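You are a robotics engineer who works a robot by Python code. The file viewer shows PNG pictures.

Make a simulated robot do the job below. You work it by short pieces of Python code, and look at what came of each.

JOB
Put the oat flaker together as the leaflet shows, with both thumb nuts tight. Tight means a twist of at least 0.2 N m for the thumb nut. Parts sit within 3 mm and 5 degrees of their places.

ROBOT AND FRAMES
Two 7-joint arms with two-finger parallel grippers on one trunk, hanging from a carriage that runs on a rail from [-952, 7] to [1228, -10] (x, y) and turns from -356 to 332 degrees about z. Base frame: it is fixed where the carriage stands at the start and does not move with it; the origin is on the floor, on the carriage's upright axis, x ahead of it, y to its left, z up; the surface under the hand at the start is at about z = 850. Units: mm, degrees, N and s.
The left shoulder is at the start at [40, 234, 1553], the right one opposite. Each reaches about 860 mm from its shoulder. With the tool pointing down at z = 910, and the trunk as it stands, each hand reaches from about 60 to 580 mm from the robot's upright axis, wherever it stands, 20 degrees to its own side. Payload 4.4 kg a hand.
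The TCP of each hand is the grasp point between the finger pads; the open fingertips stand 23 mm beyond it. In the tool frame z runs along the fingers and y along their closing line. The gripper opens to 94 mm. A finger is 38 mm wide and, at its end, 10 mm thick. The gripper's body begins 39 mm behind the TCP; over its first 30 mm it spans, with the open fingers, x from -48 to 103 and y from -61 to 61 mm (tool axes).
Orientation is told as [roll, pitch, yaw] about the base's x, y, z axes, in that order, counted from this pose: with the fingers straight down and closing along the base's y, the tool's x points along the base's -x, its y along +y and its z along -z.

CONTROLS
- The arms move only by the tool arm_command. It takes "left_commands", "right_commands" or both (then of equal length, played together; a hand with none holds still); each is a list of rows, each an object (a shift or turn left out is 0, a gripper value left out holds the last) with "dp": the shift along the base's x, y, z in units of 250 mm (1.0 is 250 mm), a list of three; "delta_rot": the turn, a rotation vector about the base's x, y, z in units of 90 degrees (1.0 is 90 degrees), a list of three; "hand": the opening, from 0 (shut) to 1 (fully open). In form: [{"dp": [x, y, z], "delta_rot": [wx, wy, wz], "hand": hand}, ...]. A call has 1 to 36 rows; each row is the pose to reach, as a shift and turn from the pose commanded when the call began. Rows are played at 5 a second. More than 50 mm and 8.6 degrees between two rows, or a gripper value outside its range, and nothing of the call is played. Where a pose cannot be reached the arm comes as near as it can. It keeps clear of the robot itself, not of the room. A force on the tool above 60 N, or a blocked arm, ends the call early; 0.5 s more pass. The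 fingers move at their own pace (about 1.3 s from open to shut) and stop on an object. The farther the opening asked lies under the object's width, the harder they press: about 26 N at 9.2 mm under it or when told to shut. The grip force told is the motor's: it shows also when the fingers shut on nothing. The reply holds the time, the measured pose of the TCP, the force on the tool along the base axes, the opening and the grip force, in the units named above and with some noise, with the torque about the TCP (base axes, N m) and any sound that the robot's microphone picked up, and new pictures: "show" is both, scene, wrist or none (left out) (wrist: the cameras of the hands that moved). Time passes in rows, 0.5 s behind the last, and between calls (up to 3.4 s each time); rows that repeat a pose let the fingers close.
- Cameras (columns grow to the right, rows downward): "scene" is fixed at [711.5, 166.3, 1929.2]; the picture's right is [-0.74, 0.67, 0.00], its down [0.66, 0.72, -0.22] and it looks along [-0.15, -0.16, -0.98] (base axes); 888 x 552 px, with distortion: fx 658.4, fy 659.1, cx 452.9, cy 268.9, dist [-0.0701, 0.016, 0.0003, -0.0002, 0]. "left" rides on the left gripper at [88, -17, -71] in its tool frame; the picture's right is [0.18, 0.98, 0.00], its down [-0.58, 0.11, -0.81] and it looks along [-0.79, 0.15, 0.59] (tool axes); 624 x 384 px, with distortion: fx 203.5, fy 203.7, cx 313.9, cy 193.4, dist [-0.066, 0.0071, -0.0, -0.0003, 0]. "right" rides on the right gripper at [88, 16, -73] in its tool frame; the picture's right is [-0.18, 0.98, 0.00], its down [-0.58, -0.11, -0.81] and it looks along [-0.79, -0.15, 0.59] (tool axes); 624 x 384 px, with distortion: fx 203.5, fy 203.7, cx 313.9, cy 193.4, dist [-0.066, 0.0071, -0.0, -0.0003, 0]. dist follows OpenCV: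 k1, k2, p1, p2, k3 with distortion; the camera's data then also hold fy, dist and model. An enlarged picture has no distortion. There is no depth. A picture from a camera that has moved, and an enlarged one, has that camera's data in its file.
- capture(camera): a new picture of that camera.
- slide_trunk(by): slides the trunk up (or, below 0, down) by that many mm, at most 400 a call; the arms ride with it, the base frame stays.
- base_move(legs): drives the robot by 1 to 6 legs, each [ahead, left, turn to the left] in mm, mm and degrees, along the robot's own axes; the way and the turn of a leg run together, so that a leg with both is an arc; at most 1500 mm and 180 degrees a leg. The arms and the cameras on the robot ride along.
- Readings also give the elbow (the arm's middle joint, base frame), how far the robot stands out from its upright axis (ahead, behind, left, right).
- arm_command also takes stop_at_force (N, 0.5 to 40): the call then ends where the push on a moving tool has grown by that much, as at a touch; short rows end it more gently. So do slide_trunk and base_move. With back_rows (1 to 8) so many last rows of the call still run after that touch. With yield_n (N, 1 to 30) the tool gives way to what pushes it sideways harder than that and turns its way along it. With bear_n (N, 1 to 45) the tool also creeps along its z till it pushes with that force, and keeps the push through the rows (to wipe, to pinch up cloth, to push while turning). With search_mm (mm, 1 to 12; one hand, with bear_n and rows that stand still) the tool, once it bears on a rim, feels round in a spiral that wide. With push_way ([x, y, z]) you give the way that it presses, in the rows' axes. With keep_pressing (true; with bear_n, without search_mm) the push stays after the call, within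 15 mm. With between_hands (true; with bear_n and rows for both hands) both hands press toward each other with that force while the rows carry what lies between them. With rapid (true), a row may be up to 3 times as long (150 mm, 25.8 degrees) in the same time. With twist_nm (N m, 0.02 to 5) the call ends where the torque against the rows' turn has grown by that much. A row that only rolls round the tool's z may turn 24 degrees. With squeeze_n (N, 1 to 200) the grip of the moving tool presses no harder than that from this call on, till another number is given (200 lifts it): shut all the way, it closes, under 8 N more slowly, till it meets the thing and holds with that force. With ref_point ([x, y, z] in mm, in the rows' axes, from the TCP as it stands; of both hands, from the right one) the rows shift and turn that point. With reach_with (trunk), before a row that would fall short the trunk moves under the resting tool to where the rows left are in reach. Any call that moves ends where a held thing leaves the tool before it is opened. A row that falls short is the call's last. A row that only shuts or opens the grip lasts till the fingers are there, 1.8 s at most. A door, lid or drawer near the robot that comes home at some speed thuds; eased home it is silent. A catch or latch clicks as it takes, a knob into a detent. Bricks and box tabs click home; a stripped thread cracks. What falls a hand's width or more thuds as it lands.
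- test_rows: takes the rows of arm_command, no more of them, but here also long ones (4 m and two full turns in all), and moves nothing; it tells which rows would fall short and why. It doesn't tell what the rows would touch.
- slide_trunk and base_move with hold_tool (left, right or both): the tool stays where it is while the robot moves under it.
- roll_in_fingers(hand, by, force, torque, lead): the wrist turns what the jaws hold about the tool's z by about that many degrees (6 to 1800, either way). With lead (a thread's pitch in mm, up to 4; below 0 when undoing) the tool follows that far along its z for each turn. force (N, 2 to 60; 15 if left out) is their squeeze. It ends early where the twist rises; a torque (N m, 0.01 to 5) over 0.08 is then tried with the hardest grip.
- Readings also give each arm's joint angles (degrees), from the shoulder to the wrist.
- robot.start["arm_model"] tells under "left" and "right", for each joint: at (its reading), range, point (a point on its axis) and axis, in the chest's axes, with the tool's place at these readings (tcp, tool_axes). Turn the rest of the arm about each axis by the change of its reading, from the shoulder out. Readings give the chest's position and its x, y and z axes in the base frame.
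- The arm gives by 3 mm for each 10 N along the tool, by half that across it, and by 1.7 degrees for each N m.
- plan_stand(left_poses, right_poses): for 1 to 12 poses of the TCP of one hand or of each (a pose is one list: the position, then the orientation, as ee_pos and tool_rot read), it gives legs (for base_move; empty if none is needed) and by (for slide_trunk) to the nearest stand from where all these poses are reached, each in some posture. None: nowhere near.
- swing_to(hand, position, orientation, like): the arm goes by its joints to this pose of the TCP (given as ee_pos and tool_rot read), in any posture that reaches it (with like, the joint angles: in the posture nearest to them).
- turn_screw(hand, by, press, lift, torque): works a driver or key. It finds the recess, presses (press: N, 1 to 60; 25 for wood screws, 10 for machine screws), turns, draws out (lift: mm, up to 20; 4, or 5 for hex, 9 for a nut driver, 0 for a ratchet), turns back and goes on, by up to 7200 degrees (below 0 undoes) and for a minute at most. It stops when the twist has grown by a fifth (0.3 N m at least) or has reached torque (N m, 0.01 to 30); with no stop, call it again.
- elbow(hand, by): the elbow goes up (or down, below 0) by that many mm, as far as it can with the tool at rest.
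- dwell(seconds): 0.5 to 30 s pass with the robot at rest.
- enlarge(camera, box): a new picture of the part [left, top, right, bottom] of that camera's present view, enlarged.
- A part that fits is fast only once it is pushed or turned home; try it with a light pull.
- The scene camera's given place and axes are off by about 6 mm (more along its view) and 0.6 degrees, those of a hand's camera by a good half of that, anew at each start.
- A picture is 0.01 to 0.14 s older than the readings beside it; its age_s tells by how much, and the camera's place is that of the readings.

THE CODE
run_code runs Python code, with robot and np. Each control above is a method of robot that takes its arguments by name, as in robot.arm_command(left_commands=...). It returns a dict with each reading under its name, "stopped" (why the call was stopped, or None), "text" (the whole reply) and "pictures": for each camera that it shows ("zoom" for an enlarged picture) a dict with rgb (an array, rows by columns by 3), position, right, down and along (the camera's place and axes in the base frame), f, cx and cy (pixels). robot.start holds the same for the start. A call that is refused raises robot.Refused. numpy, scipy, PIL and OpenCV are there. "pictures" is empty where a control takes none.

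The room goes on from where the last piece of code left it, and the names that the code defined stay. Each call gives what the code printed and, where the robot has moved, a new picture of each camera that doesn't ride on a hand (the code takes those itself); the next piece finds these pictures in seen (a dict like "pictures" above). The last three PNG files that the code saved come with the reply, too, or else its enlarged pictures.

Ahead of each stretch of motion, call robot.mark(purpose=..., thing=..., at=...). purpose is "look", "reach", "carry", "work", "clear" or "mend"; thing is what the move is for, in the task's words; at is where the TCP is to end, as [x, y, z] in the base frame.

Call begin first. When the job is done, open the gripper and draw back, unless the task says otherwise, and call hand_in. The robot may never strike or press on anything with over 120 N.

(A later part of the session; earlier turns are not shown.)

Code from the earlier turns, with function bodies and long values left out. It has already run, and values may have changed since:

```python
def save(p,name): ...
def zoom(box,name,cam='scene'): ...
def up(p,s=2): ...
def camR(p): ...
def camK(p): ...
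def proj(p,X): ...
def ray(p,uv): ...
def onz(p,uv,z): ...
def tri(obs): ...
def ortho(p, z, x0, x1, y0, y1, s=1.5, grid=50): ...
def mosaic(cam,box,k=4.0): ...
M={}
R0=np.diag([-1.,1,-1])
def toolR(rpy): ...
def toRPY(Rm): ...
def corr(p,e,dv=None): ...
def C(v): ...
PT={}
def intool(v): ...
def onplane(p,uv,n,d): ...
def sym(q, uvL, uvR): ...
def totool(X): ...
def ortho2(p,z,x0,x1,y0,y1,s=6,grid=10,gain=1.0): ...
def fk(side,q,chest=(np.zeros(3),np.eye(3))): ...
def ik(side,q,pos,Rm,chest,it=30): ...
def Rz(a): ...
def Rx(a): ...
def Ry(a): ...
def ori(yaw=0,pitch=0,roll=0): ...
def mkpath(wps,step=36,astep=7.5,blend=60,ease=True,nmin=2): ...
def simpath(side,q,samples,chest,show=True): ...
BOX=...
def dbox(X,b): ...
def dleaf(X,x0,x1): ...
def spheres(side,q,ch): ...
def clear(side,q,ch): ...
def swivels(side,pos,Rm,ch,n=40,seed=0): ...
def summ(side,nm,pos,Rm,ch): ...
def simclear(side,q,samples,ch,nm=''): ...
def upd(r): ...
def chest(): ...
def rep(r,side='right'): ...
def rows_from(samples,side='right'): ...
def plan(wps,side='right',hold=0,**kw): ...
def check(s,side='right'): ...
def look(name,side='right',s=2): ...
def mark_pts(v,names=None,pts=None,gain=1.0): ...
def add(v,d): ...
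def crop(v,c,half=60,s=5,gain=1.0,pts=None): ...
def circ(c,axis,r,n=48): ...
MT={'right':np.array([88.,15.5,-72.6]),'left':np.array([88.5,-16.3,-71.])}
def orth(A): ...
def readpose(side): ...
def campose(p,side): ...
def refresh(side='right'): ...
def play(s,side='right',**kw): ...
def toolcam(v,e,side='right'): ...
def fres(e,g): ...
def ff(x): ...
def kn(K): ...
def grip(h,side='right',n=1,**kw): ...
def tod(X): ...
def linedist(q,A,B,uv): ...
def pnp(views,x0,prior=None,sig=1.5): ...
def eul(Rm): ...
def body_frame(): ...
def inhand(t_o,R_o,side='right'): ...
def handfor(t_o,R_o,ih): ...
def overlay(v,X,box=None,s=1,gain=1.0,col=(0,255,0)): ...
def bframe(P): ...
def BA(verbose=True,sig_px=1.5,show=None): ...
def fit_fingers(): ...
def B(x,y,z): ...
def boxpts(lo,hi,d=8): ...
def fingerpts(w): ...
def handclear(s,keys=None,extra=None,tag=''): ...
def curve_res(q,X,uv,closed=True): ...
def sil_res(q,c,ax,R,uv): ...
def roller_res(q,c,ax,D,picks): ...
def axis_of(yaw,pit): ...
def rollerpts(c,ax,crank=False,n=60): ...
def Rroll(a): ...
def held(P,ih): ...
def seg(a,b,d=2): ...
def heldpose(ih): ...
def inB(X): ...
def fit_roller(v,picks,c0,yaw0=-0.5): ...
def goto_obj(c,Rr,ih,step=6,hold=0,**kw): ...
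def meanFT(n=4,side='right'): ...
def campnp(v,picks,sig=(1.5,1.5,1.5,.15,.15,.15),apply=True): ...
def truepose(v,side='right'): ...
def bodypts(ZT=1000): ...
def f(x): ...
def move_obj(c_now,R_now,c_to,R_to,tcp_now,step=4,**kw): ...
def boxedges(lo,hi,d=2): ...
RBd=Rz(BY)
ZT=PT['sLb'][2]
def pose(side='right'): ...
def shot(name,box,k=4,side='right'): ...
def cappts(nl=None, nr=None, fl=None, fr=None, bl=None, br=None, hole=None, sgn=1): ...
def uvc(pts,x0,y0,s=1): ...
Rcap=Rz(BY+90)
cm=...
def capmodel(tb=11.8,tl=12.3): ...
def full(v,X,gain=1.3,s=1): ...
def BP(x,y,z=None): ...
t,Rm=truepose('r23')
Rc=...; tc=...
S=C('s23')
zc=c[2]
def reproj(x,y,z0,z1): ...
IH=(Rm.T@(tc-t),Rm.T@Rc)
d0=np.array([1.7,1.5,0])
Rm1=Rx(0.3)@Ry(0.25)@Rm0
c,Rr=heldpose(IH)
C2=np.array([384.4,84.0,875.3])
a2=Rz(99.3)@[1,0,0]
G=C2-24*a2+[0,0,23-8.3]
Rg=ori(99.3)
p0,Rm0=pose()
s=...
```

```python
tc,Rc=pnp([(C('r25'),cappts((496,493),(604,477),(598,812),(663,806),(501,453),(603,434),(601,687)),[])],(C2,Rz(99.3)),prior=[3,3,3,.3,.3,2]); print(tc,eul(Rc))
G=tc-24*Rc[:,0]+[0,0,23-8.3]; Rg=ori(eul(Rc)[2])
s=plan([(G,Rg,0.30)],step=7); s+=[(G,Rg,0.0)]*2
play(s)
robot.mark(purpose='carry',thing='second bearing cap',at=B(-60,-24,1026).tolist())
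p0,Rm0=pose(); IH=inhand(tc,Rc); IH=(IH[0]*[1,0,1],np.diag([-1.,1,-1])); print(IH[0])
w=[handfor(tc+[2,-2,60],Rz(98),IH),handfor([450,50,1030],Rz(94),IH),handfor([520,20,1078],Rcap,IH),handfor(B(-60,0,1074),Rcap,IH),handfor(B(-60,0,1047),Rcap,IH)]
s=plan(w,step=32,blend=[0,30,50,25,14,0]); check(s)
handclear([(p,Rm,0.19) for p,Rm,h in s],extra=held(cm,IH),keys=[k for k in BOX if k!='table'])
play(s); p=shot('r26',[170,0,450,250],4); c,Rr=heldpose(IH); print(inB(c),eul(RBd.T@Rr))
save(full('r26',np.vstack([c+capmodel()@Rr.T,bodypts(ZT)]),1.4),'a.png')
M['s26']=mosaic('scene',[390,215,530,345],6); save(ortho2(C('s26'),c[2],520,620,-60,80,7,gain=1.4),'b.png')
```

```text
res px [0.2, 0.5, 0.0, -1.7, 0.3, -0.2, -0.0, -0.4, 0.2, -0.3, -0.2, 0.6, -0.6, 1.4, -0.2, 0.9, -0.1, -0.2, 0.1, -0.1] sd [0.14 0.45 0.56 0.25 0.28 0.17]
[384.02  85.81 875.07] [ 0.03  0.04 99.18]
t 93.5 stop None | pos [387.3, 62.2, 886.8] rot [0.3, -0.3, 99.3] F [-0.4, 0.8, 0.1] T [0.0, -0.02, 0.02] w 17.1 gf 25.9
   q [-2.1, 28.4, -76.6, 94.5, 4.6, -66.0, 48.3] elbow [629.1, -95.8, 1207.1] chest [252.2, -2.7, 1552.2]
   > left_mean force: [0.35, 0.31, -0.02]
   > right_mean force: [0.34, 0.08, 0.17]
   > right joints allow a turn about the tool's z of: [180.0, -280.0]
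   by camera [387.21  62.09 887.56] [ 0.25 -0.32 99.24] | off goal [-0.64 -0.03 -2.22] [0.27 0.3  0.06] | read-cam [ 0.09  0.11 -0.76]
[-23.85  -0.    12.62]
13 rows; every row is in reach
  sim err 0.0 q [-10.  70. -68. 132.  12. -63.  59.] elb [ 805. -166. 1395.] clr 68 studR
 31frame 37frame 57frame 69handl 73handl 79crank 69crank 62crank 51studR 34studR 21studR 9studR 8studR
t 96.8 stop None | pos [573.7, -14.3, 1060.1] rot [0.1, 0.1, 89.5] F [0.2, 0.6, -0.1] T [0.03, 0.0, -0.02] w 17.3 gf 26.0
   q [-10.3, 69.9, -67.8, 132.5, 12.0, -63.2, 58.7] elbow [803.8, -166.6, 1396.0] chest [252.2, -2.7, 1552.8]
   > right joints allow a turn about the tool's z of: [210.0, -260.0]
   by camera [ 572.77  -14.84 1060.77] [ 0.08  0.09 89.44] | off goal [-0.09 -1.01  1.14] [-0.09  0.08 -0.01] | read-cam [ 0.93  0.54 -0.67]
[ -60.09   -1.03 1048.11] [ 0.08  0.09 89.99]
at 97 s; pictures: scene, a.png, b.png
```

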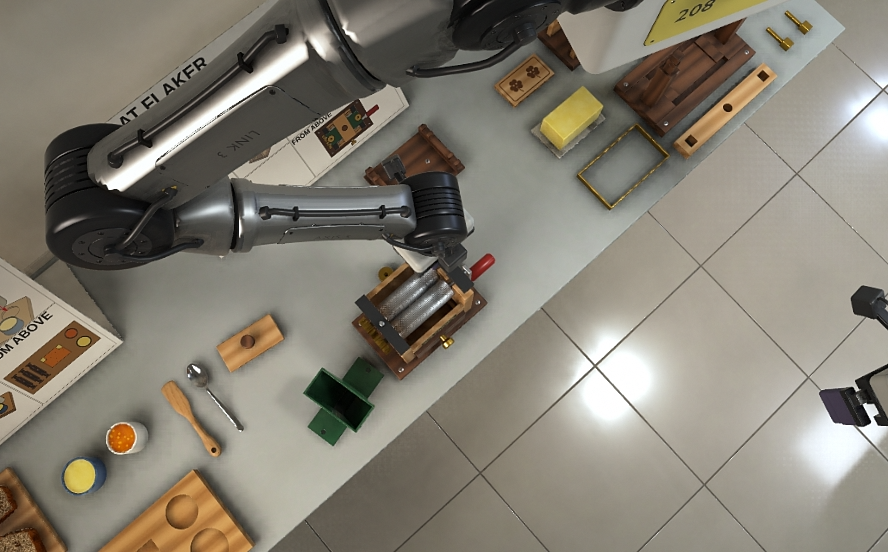

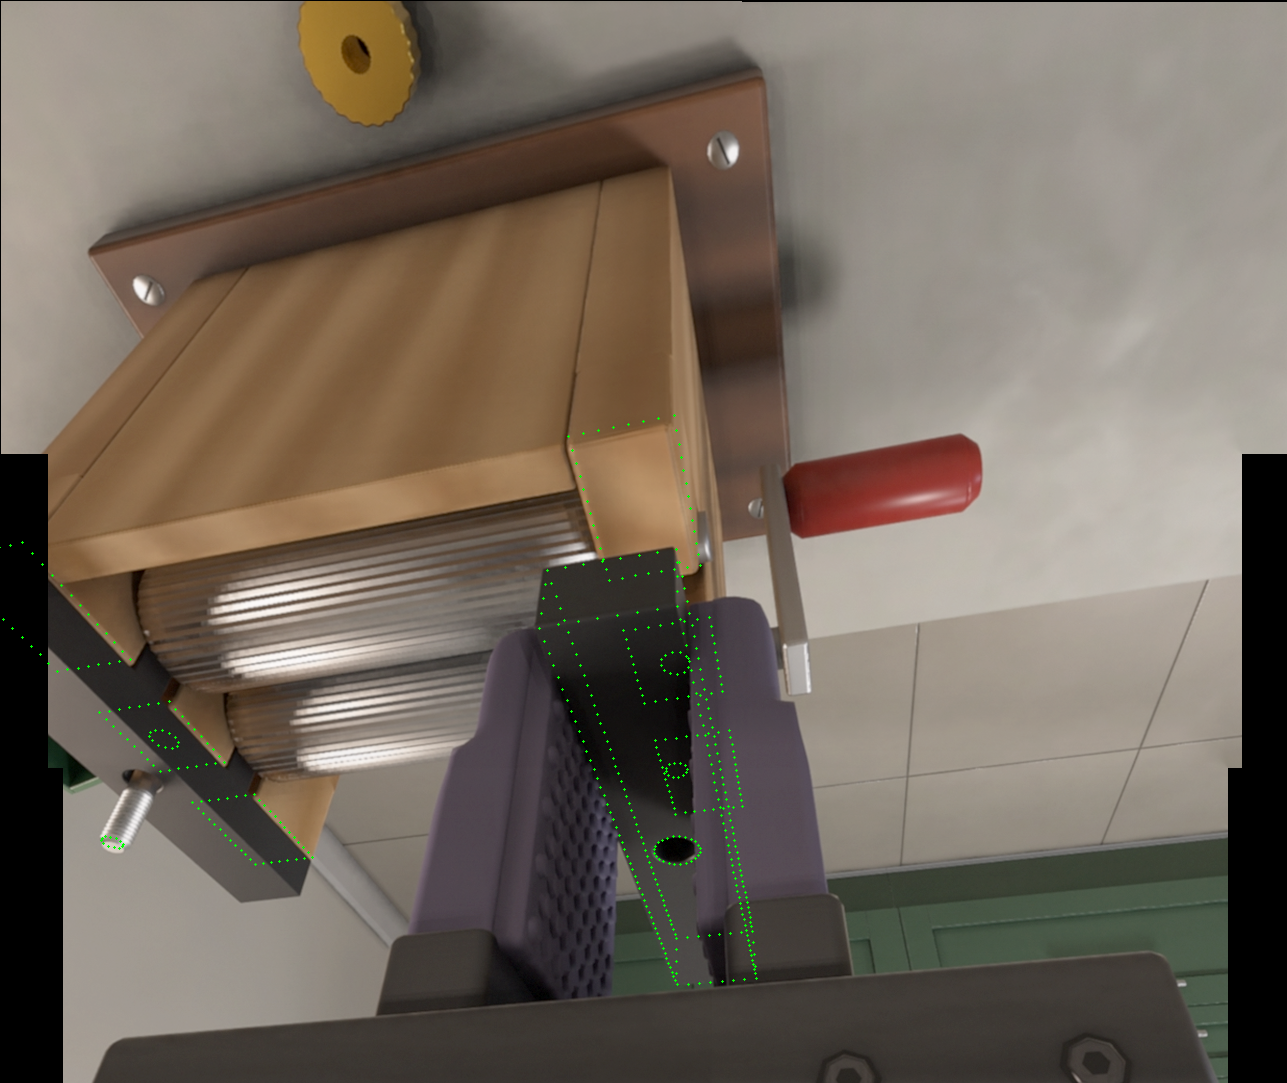

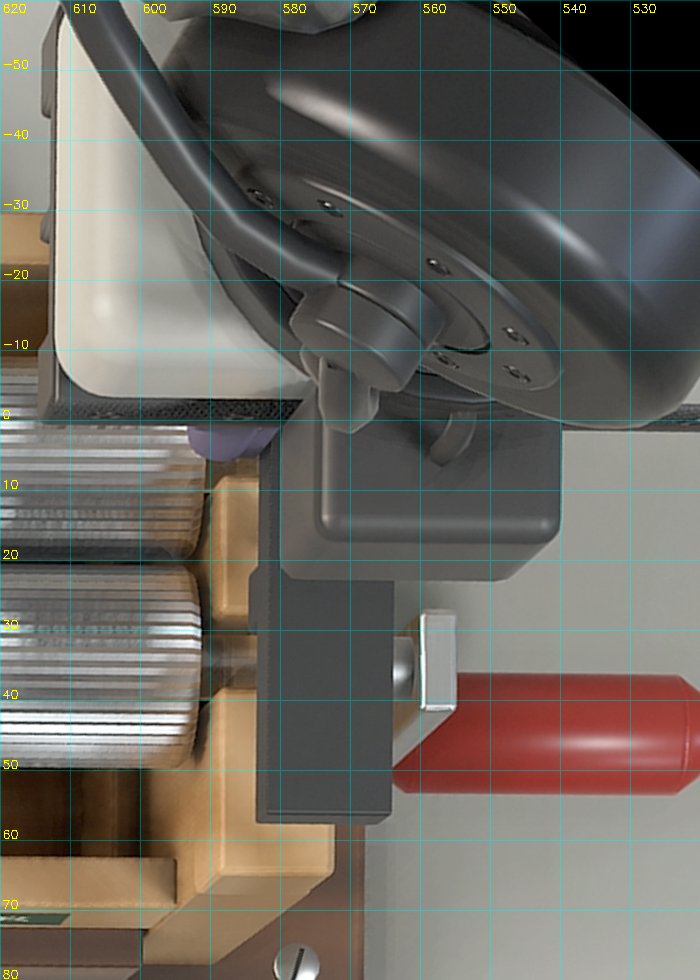

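```python
campnp('r26',[('scrC',(148,290)),('scrA',(723,150)),('nut2',(356,53)),('studL',(113,845)),(BP(-68.7,-49.7),(671,426)),(BP(-51.3,-49.7),(571,446)),(BP(-68.7,-22.1),(697,572))],sig=(1,1,1,.1,.1,.1))
t,Rm=truepose('r26'); c,Rr=t+Rm@IH[0],Rm@IH[1]; print(inB(c),eul(RBd.T@Rr))
tc,Rc=pnp([(C('r26'),cappts((538,628),(682,607),(676,985),None,(545,569),(675,547),(677,849)),[])],(c,Rr),prior=[1,1,1,.5,1,1]); print(inB(tc),eul(RBd.T@Rc))
S=C('s26'); zc=heldpose(IH)[0][2]
print('wall front block',inB(reproj(589.5,64.7,zc,ZT)),inB(reproj(572.3,64.7,zc,ZT)),'cap',inB(reproj(581.8,56.3,zc,tc[2])),inB(reproj(564.2,56.4,zc,tc[2])),inB(reproj(563.8,24,zc,tc[2])))
```

```text
r26 shift world [-0.62 -1.69  0.08] rot [ 0.08 -0.08  0.09] res [-0.5, -0.1, 1.4, 0.8, -0.7, 2.0, 0.3, 1.4, 1.2, -1.1, -3.3, -1.2, 1.1, -0.9] sd [0.3  0.29 0.4  0.08 0.08 0.07]
[ -60.76   -2.58 1048.37] [ 0.    0.01 90.08]
  res px [0.7, -0.1, -3.3, -1.9, -0.2, -0.8, 0.6, 1.0, 1.5, 0.3, -0.2, 1.4, -0.1, -0.8, 0.6, -1.1, -1.0, -0.3] sd [0.17 0.4  0.43 0.29 0.65 0.2 ]
[ -60.85   -3.11 1048.78] [-0.7   0.36 89.89]
wall front block [-50.61  49.27 998.92] [-68.77  49.1  998.92] cap [ -51.63   46.44 1048.78] [ -69.22   46.37 1048.78] [ -69.31   13.99 1048.78]
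at 97 s; pictures: none, as the robot has not moved
```

```python
IH=(Rm.T@(tc-t),Rm.T@Rc)
p0,Rm0=pose(); d0=np.array([0.85,3.0,0]); Rm1=Rx(0.2)@Ry(0.4)@Rm0
s=[(p0+d0+[0,0,-d],Rm1,0.) for d in(1,3.5,6,8.5,11,14,18,22,25,28,31,34,36,37.5,39.5)]
r=play(s,stop_at_force=4); c,Rr=heldpose(IH); print(inB(c),eul(RBd.T@Rr))
p=shot('r27',[170,0,450,250],4); save(full('r27',np.vstack([c+capmodel()@Rr.T]),1.4),'a.png')
M['s27']=mosaic('scene',[390,215,530,345],6); save(ortho2(C('s27'),1010.7,520,620,-60,80,7,gain=1.4),'b.png')
```

```text
t 100.7 stop stopped in row 15 (right hand): the force on the tool changed by as much as was asked; the commanded pose now lies on the row's line, as far along as the tool got | pos [572.4, -10.1, 1022.1] rot [0.4, -0.1, 89.5] F [0.3, 0.4, 0.9] T [-0.01, -0.01, -0.02] w 17.3 gf 25.9
   q [-10.0, 65.9, -67.9, 125.5, 11.9, -59.7, 56.8] elbow [791.9, -162.9, 1374.2] chest [252.3, -2.7, 1552.8]
   > right joints allow a turn about the tool's z of: [210.0, -270.0]
   > stopped in row 15 (right hand): the force on the tool changed by as much as was asked; the commanded pose now lies on the row's line, as far along as the tool got
   by camera [ 572.87  -10.58 1022.8 ] [ 0.35 -0.12 89.47] | off goal [-0.75  1.25  1.54] [ 0.02 -0.13  0.03] | read-cam [-0.47  0.48 -0.7 ]
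[ -60.19    2.73 1010.65] [-0.35  0.23 89.83]
at 101 s; pictures: scene, a.png, b.png
```

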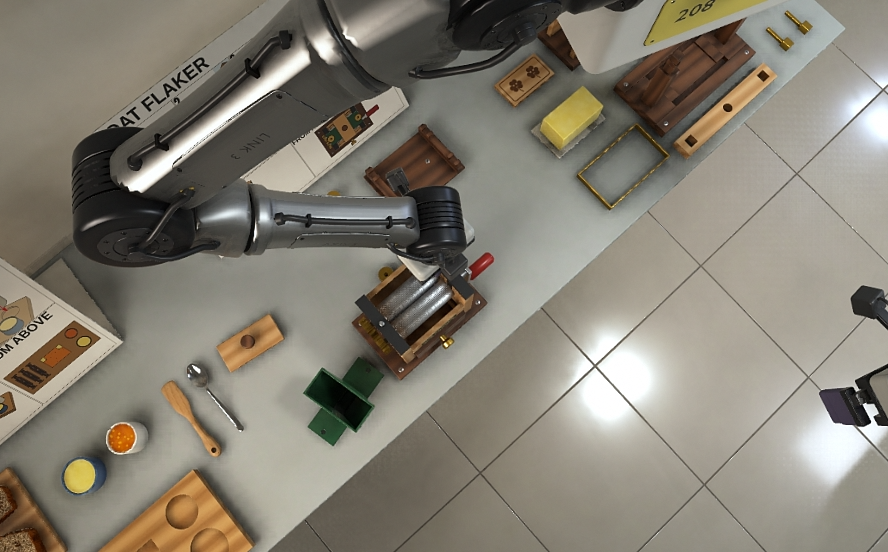

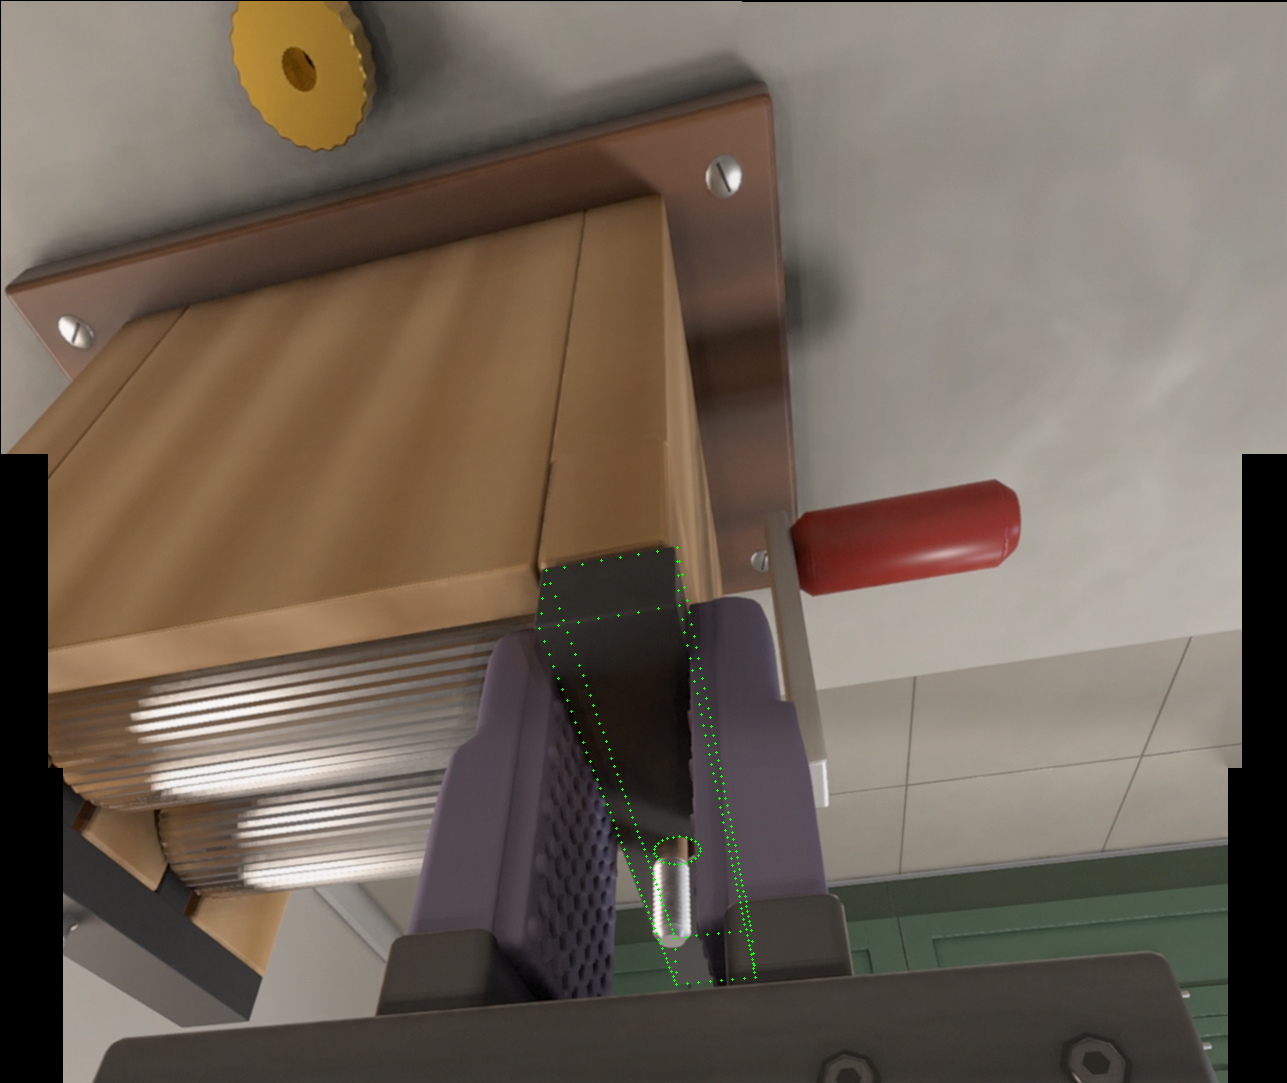

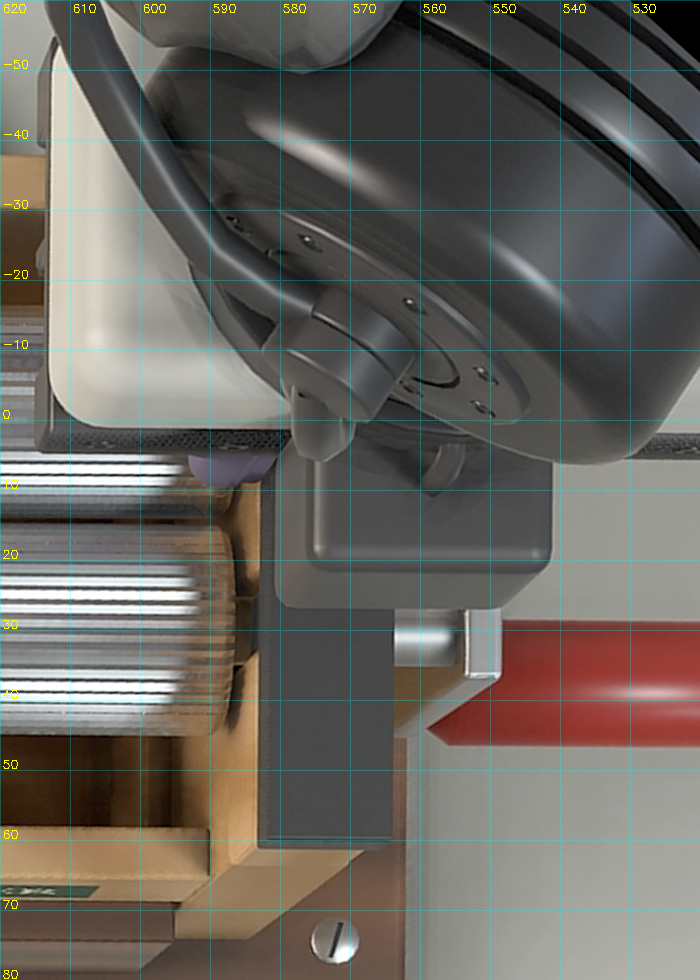

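```python
add('r23',dict(scrC=(451,190),scrA=(1128,32),hRb=(135,464),hRf=(360,712),hLf=(258,748),hole1=(396,438),fl1=(376,349)))
add('r24',dict(scrC=(442,234),hRb=(91,540),hole1=(383,492),fl1=(361,400),fl2=(449,545)))
add('r26',dict(scrC=(148,290),scrA=(723,150),nut2=(356,53),studL=(113,845),wRb=(671,426)))
add('r27',dict(scrC=(76,332),scrA=(724,176),nut2=(299,69),studR=(673,941),scrB=(760,560)))
add('r1',dict(hole1=(747,390),fl1=(833,387),fl2=(717,444)))
add('s0',dict(hole1=(690,1090),fl1=(652,1037),fl2=(754,1110)))
s=BA(show=['studL','studR','sLb','nut1','nut2','hRb','hLb','hRf','hLf','hole1','fl1','fl2'])
BC,BY=bframe(PT); RBd=Rz(BY); cf,cb=fit_fingers(); MT['right']=MT['right']+cf-cb; ZT=PT['sLb'][2]
M['s27h']=mosaic('scene',[200,295,400,460],6); S=C('s27h')
save(ortho2(S,PT['hRb'][2],770,870,-30,105,8,gain=1.8),'a.png'); save(ortho2(S,PT['hole1'][2],735,900,-20,100,7,gain=1.8),'b.png'); save(ortho2(S,857,810,940,-180,-90,8),'c.png')
```

```text
scene [1.09, -4.67, 1.5, -0.18, 0.31, -0.23] +- [1.91, 2.06, 1.71, 0.11, 0.1, 0.09]
left [-1.26, 4.28, -3.4, -0.04, -0.48, -0.03] +- [1.16, 1.17, 1.18, 0.14, 0.14, 0.13]
right [2.06, -2.68, -0.15, -0.12, -0.2, 0.05] +- [0.27, 0.43, 0.37, 0.06, 0.07, 0.06]
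scrB [551.2   60.66 864.22] sd [0.42 0.47 0.65] {'s0': 1.2, 'l0': 1.5, 'r0': 1.4, 'r20': 1.2, 'r21': 0.4, 'r27': 3.9}
studR [ 573.57    9.99 1028.8 ] sd [0.34 0.45 0.58] {'s0': 2.9, 'l0': 0.3, 'r0': 2.7, 'r27': 1.7}
studL [ 693.52    9.16 1029.47] sd [0.33 0.36 0.51] {'s0': 1.3, 'l0': 1.3, 'r0': 2.1, 'r1': 0.5, 'r11': 0.3, 'r12': 0.7, 'r13': 0.6, 'r17': 0.5, 'r20': 2.1, 'r26': 1.0}
nut1 [ 612.7  -234.71  867.42] sd [0.42 0.43 0.67] {'s0': 0.9, 'l0': 0.8, 'r0': 0.9, 'r2': 1.4, 'r4': 0.4, 'r11': 1.2, 'r12': 0.8, 'r13': 0.7, 'r17': 0.3}
nut2 [632.45 -74.46 867.33] sd [0.37 0.36 0.66] {'s0': 0.5, 'r0': 0.1, 'r2': 1.2, 'r4': 0.3, 'r26': 0.6, 'r27': 0.6}
hRb [803.42 -17.2  926.28] sd [0.46 0.46 0.67] {'s0': 0.4, 'l0': 1.0, 'r0': 2.3, 'r1': 1.3, 'r23': 3.5, 'r24': 0.9}
hLb [848.29  -6.45 926.27] sd [0.73 0.61 1.04] {'s0': 1.5, 'l0': 0.5, 'r0': 1.6}
hRf [781.36  79.96 925.53] sd [0.51 0.59 0.71] {'s0': 0.7, 'l0': 3.6, 'r0': 2.2, 'r1': 1.5, 'r23': 1.7}
hLf [826.19  89.88 926.29] sd [0.55 0.6  0.67] {'s0': 0.5, 'l0': 0.2, 'r0': 1.7, 'r1': 0.3, 'r23': 1.7}
sLb [693.25   9.   999.19] sd [0.34 0.36 0.52] {'r11': 0.6, 'r12': 0.6, 'r13': 0.8}
hole1 [756.76  23.22 855.39] sd [0.49 0.58 1.01] {'r23': 1.2, 'r24': 0.5, 'r1': 1.0, 's0': 0.5}
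fl1 [753.73  -3.47 852.25] sd [0.47 0.53 1.06] {'r23': 0.9, 'r24': 0.7, 'r1': 0.3, 's0': 2.1}
fl2 [742.73  46.21 853.64] sd [0.51 0.64 1.03] {'r24': 0.2, 'r1': 0.2, 's0': 0.4}
{'l0': [-0.16, 0.55, -0.23, -0.0, -0.04, -0.0], 'r0': [0.04, 0.31, 0.2, -0.03, -0.08, -0.01], 'r1': [0.68, 0.11, -0.79, -0.01, 0.05, -0.03], 'r2': [-0.09, 0.06, 0.06, -0.03, 0.02, -0.04], 'r4': [-0.08, 0.13, 0.78, -0.02, 0.02, 0.01], 'r7': [1.2, -0.46, -0.19, 0.01, 0.02, 0.01], 'r8': [-0.21, 0.19, 0.14, -0.01, -0.01, -0.01], 'r11': [-0.29, -0.55, -0.08, -0.08, 0.04, 0.05], 'r12': [-0.56, 0.05, 0.19, -0.03, -0.0, -0.08], 'r13': [0.34, -0.03, -1.48, 0.07, -0.05, 0.07], 'r17': [-0.78, 0.17, -0.69, 0.01, -0.04, 0.0], 'r20': [-1.49, 0.52, -0.05, 0.08, -0.03, -0.01], 'r16': [0.01, 0.39, 0.09, -0.02, 0.0, 0.0], 'r23': [0.52, -0.43, -0.6, -0.0, -0.01, 0.04], 'r26': [-0.2, 0.08, -0.53, 0.02, 0.02, -0.02], 'r21': [0.15, 0.36, 0.45, -0.01, 0.02, -0.01], 'r24': [0.12, -0.89, -0.02, 0.03, -0.0, 0.02], 'r27': [-0.13, -0.74, -0.57, -0.01, 0.01, 0.02]} cost 79.4
body (array([633.44,   9.7 ,   0.  ]), np.float64(-0.5261040092315482)) cam in tool [ 88.07  18.76 -70.08]
cam in finger frame [ 87.72  18.75 -69.9 ] by BA [ 88.07  18.76 -70.08] cost 15.099634956854604 MT would be [ 86.42  16.42 -71.97]
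at 101 s; pictures: a.png, b.png, c.png
```

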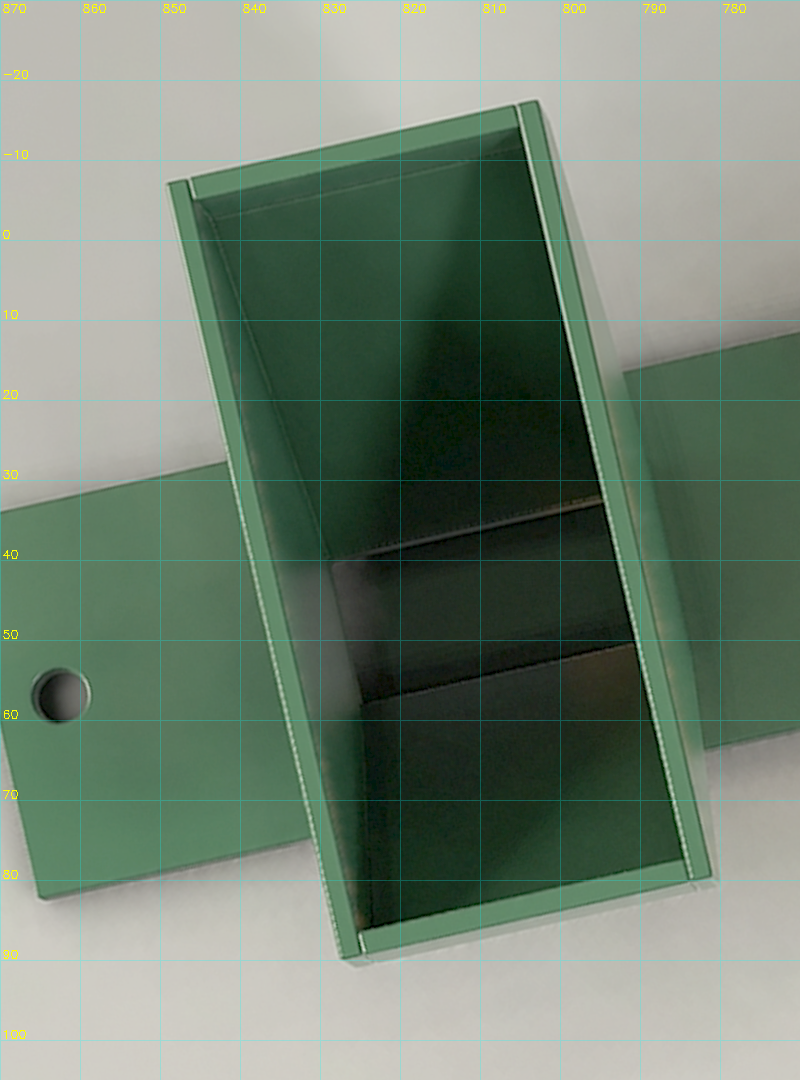

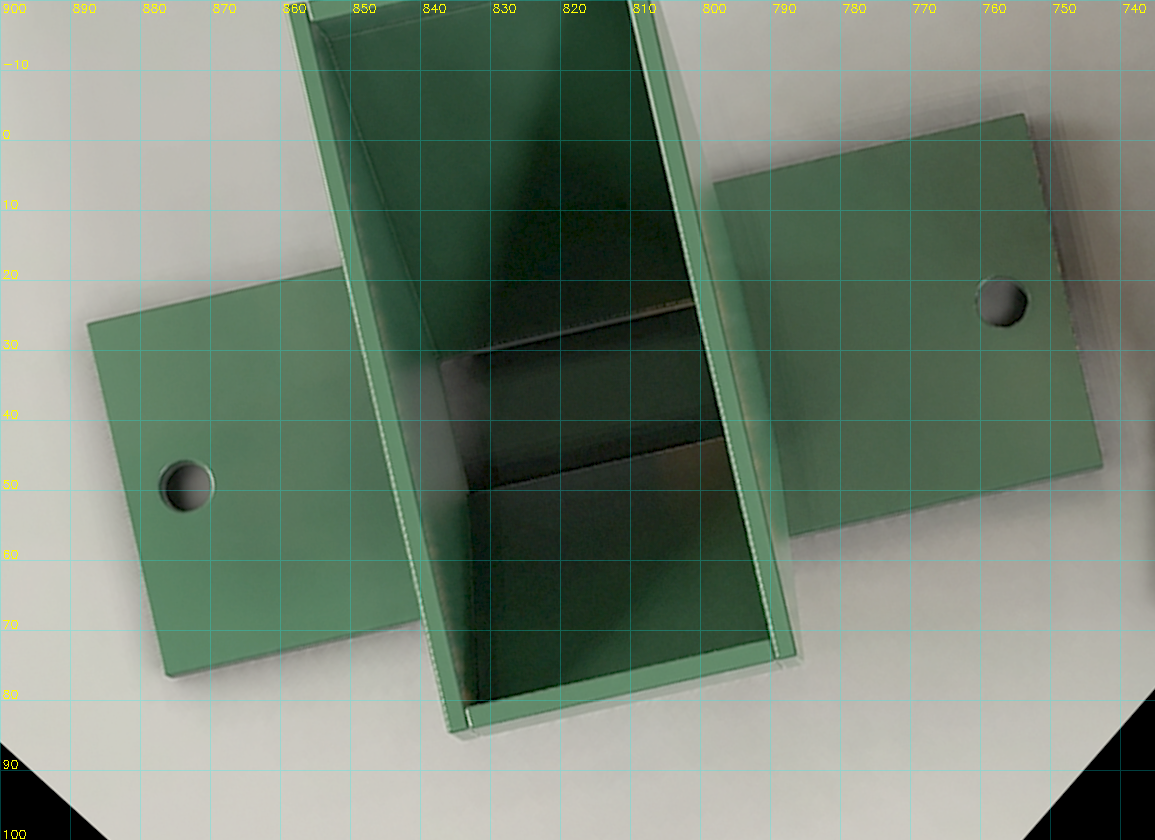

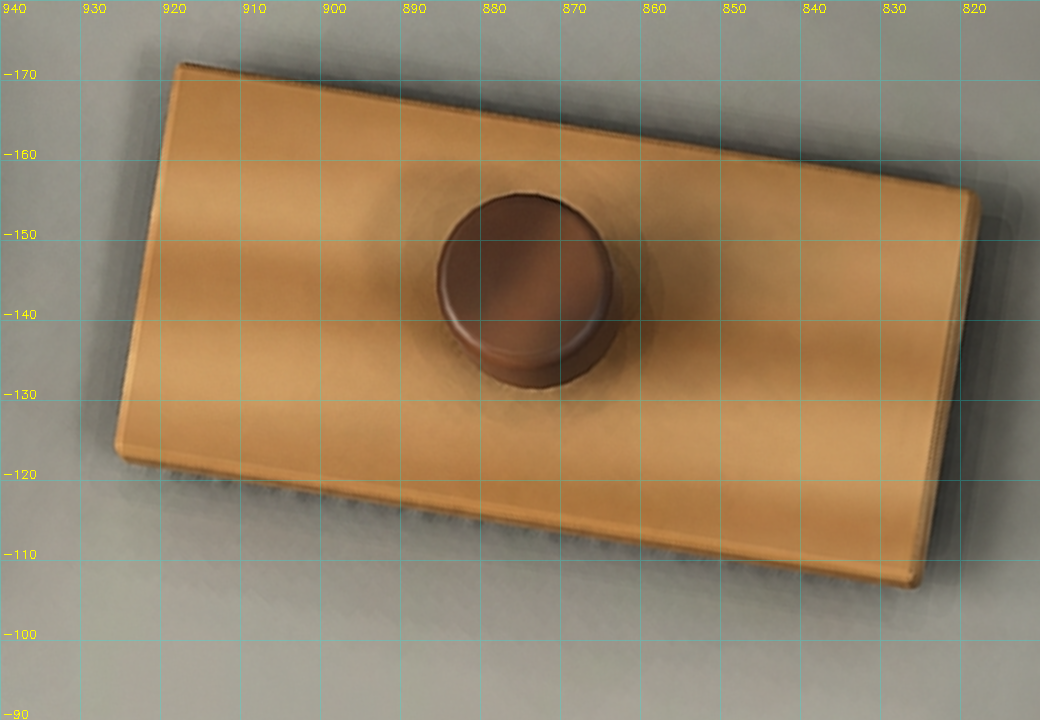

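```python
BOX['capR']=([563.8,-40.5,999],[582.3,60.3,1011])
HC=np.array([815.2,36.2,851.3]); HY=12.7
G=HC+[0,0,74.7+3]; Rg=ori(90+HY)
p0,Rm0=pose()
robot.mark(purpose='clear',thing='second bearing cap',at=(p0+[0,0,40]).tolist())
s=[(p0,Rm0,0.30)]+mkpath([(p0,Rm0,0.30),(p0+[0,0,42],Rm0,0.34)],step=20); play(s)
robot.mark(purpose='reach',thing='hopper',at=G.tolist())
s=plan([(np.array([610,-5,1088.]),ori(91),0.45),(np.array([800,33,1085.]),ori(101),0.76),(G+[0,0,70],Rg,0.76),(G+[0,0,25],Rg,0.74)],blend=[0,20,60,30,0])
s=s[:-1]+mkpath([s[-2],(G,Rg,0.72)],step=14,ease=False)+[(G,Rg,0.72)]
check(s); handclear(s,keys=[k for k in BOX if k not in('hopper',)])
play(s); p=shot('r28',[130,0,480,250],3.5)
def hopmodel():
    L=[boxedges([-69,-26,0],[69,26,4]),boxedges([-23.7,-49.8,74.6],[23.7,49.8,74.7]),circ([60,0,4],[0,0,1],3.8,24),circ([-60,0,4],[0,0,1],3.8,24)]
    return np.vstack(L)
save(full('r28',HC+hopmodel()@Rz(HY).T,1.5),'a.png')
```

```text
t 102.9 stop None | pos [574.4, -10.7, 1065.1] rot [0.6, 0.3, 89.4] F [0.7, -0.5, 0.3] T [0.0, 0.02, 0.02] w 30.7 gf 0.1
   q [-10.1, 70.4, -66.8, 133.1, 13.8, -63.0, 57.7] elbow [809.7, -161.7, 1399.0] chest [252.3, -2.6, 1552.8]
   > right joints allow a turn about the tool's z of: [210.0, -260.0]
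   by camera [ 574.31  -10.55 1065.82] [ 0.67  0.25 89.47] | off goal [1.46 0.3  0.88] [-0.37  0.32 -0.01] | read-cam [ 0.09 -0.15 -0.72]
16 rows; every row is in reach
  sim err 0.0 q [  3.  66. -64.  82.  57. -32.  -6.] elb [ 807. -125. 1375.] clr 81 roll1
 20studR 32studR 41studL 35studL 38studL 34studL 44studL 56studL 51roll1 45roll1 45roll1 44roll1 44roll1 45roll1 45roll1 45roll1
t 106.4 stop None | pos [813.0, 36.0, 928.5] rot [0.1, -0.2, 102.6] F [-0.6, 0.8, 0.2] T [0.02, -0.03, 0.02] w 67.7 gf 0.0
   q [2.3, 65.6, -62.9, 81.4, 57.3, -32.2, -6.3] elbow [807.5, -127.3, 1370.4] chest [252.1, -2.7, 1552.8]
   > right joints allow a turn about the tool's z of: [330.0, -230.0]
   by camera [814.33  35.25 928.61] [  0.06  -0.16 102.6 ] | off goal [-0.87 -0.95 -0.39] [ 0.14  0.09 -0.1 ] | read-cam [-1.33  0.75 -0.11]
at 106 s; pictures: scene, a.png
```

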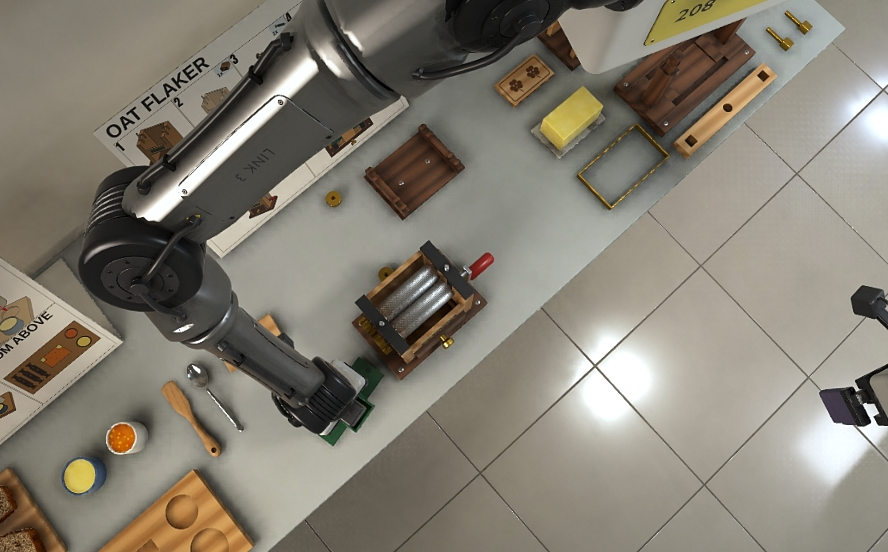

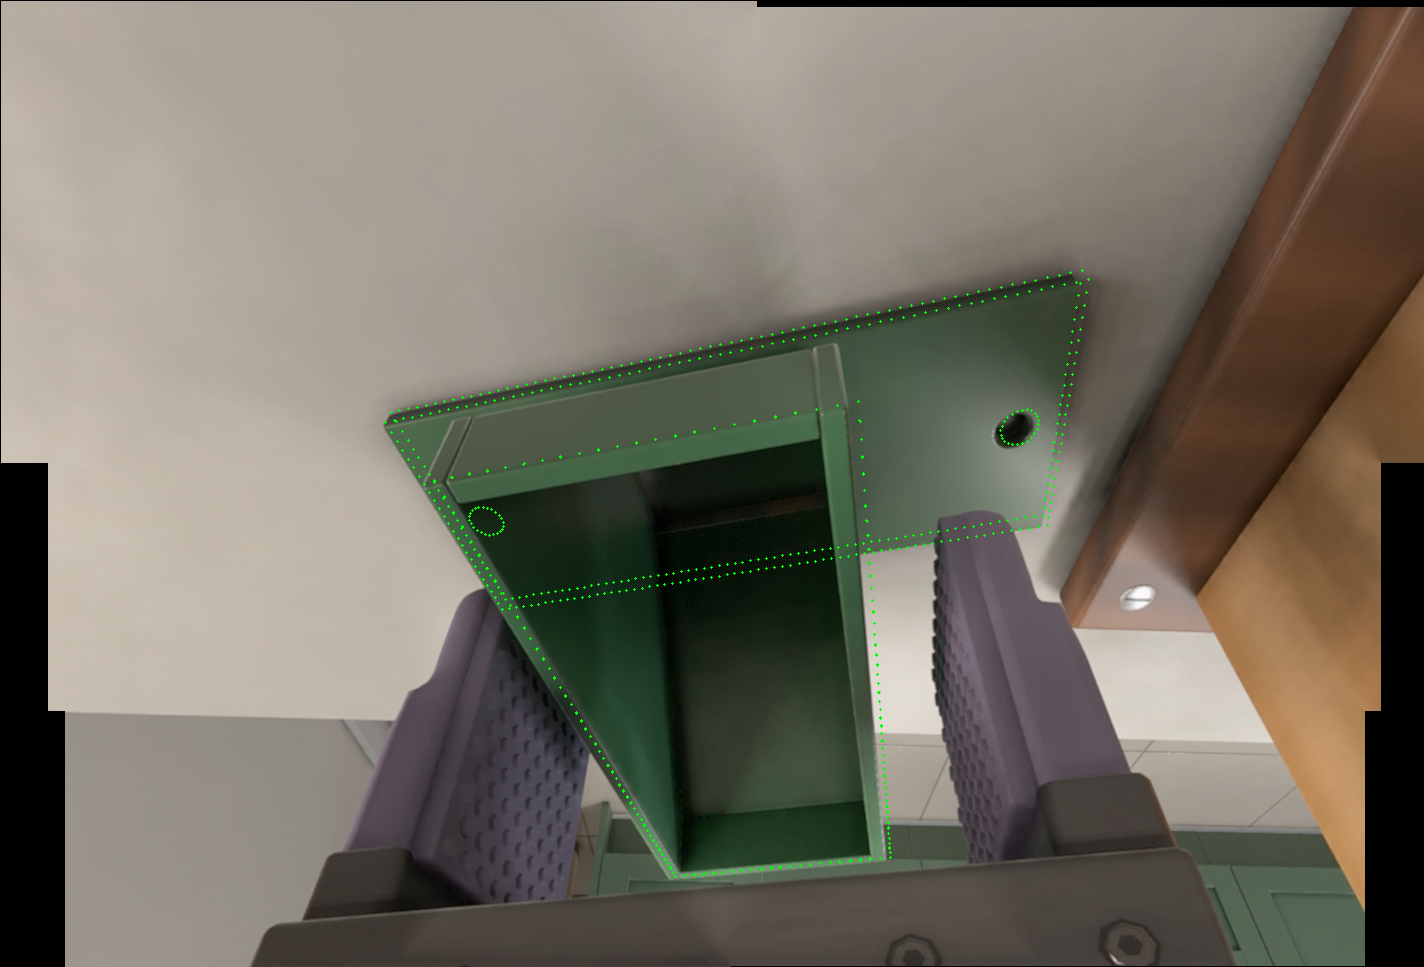

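```python
def hoppts(nl=None,nr=None,fl=None,fr=None,cl=None,cr=None,h=None,cfr=None):
    d=[((23.7,-49.8,74.7),nl),((-23.7,-49.8,74.7),nr),((23.7,49.8,74.7),fl),((-23.7,49.8,74.7),fr),((69,-26,4),cl),((-69,-26,4),cr),((-60,0,4),h),((-69,26,4),cfr)]
    return [(X,uv) for X,uv in d if uv is not None]
tc,Rc=pnp([(C('r28'),hoppts((424,486),(846,406),(671,879),(886,859),(384,427),(1081,283),(1014,430),(1043,527)),[])],(HC,Rz(HY)),prior=[3,3,3,.3,.3,2]); print(tc,eul(Rc))
p0,Rm0=pose(); e=Rm0.T@(tc-p0); print(e); p1=p0+Rm0[:,1]*e[1]
play([(p1,Rm0,0.62),(p1,Rm0,0.0),(p1,Rm0,0.0)])
IH=(np.array([e[0],0,e[2]]),Rm0.T@Rz(eul(Rm0@R0.T)[2]-90))
robot.mark(purpose='carry',thing='hopper',at=B(0,0,1088).tolist())
w=[handfor(tc+[0,0,110],Rz(11),IH),handfor([790,30,1062],Rz(7),IH),handfor(B(0,0,1060),RBd,IH),handfor(B(0,0,1036),RBd,IH)]
s=plan(w,step=30,blend=[0,40,40,12,0]); check(s)
hm=np.vstack([boxpts([-69,-26,0],[69,26,4],6),boxpts([-24,-50,50],[24,50,75],10)])
for k in('hopper','flange'): BOX.pop(k)
handclear([(p,Rm,0.5) for p,Rm,h in s],extra=held(hm,IH),keys=[k for k in BOX if k!='table'])
```

```text
res px [1.1, -0.1, -0.8, 0.1, 0.8, -0.4, -0.1, 0.4, -1.6, -0.1, 0.6, -0.4, 0.2, 0.2, -0.2, 0.4, 0.4, 0.4, 0.1, 0.8, 0.6, 0.2] sd [0.13 0.18 0.21 0.11 0.11 0.1 ]
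[816.09  36.98 851.47] [ 0.18  0.08 12.94]
[-1.09 -2.17 77.14]
t 107.7 stop None | pos [816.0, 36.1, 926.8] rot [0.2, -0.2, 102.6] F [0.1, -1.0, 1.1] T [-0.03, 0.26, 0.03] w 47.9 gf 25.7
   q [2.5, 65.6, -62.9, 81.0, 58.1, -32.2, -7.1] elbow [806.0, -125.5, 1372.9] chest [252.2, -2.7, 1552.8]
   > left_mean force: [-0.23, 0.13, 0.12]
   > right_mean force: [-0.01, 0.06, 0.75]
   > right joints allow a turn about the tool's z of: [330.0, -230.0]
   by camera [816.27  35.93 927.33] [  0.12  -0.14 102.57] | off goal [-0.18  0.2  -1.28] [-0.03  0.06 -0.03] | read-cam [-0.27  0.17 -0.53]
16 rows; every row is in reach
  sim err 0.0 q [ -4.  83. -66. 137.  24. -57.  55.] elb [ 837. -151. 1475.] clr 86 studL
 41wallL 41wallL 41wallL 34roll1 23roll1 19roll1 27roll1 31studL 30studL 32studL 32studL 32studL 31studL 30studR 15studR 7studR
at 108 s; pictures: scene
```

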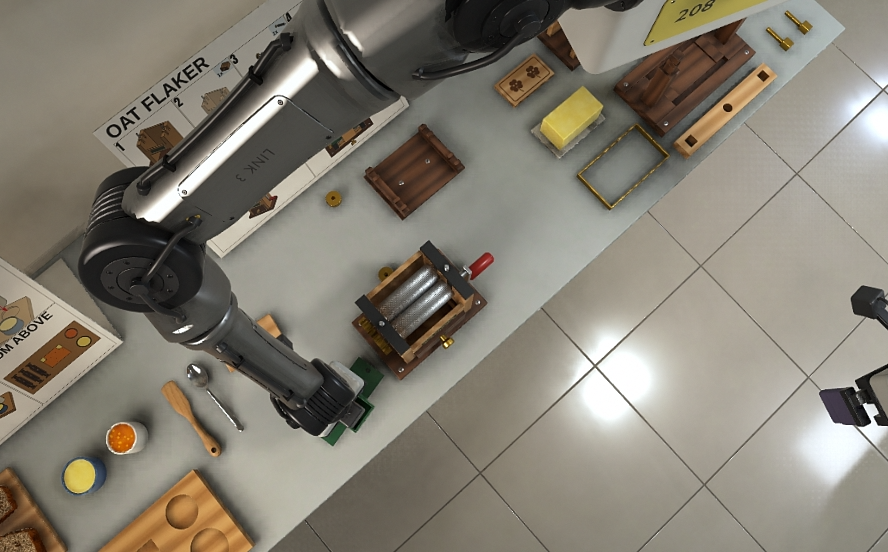

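```python
w[-1]=handfor(B(0,0,1037),RBd,IH)
s=plan(w,step=30,blend=[0,40,40,12,0]); play(s)
p=shot('r29',[130,0,480,250],3.5); c,Rr=heldpose(IH); print(inB(c),eul(RBd.T@Rr))
save(full('r29',np.vstack([c+hopmodel()@Rr.T,bodypts(ZT)]),1.5),'a.png')
M['s29']=mosaic('scene',[345,215,510,375],6); save(ortho2(C('s29'),c[2]+4,550,720,-50,80,7,gain=1.5),'b.png')
```

```text
t 111.4 stop None | pos [633.7, 8.2, 1114.7] rot [-0.3, 0.0, 89.7] F [0.3, 0.3, -1.7] T [0.01, 0.01, 0.02] w 47.9 gf 25.5
   q [-4.5, 82.7, -65.6, 137.4, 23.3, -57.6, 55.1] elbow [837.8, -150.0, 1475.2] chest [252.2, -2.7, 1552.8]
   > right joints allow a turn about the tool's z of: [120.0, -230.0]
   by camera [ 633.48    7.68 1114.95] [-0.27 -0.06 89.75] | off goal [-0.03 -0.72  0.81] [-0.1  -0.33  0.28] | read-cam [ 0.22  0.52 -0.25]
[   0.41   -0.85 1037.81] [-0.1  -0.33  0.28]
at 112 s; pictures: scene, a.png, b.png
```

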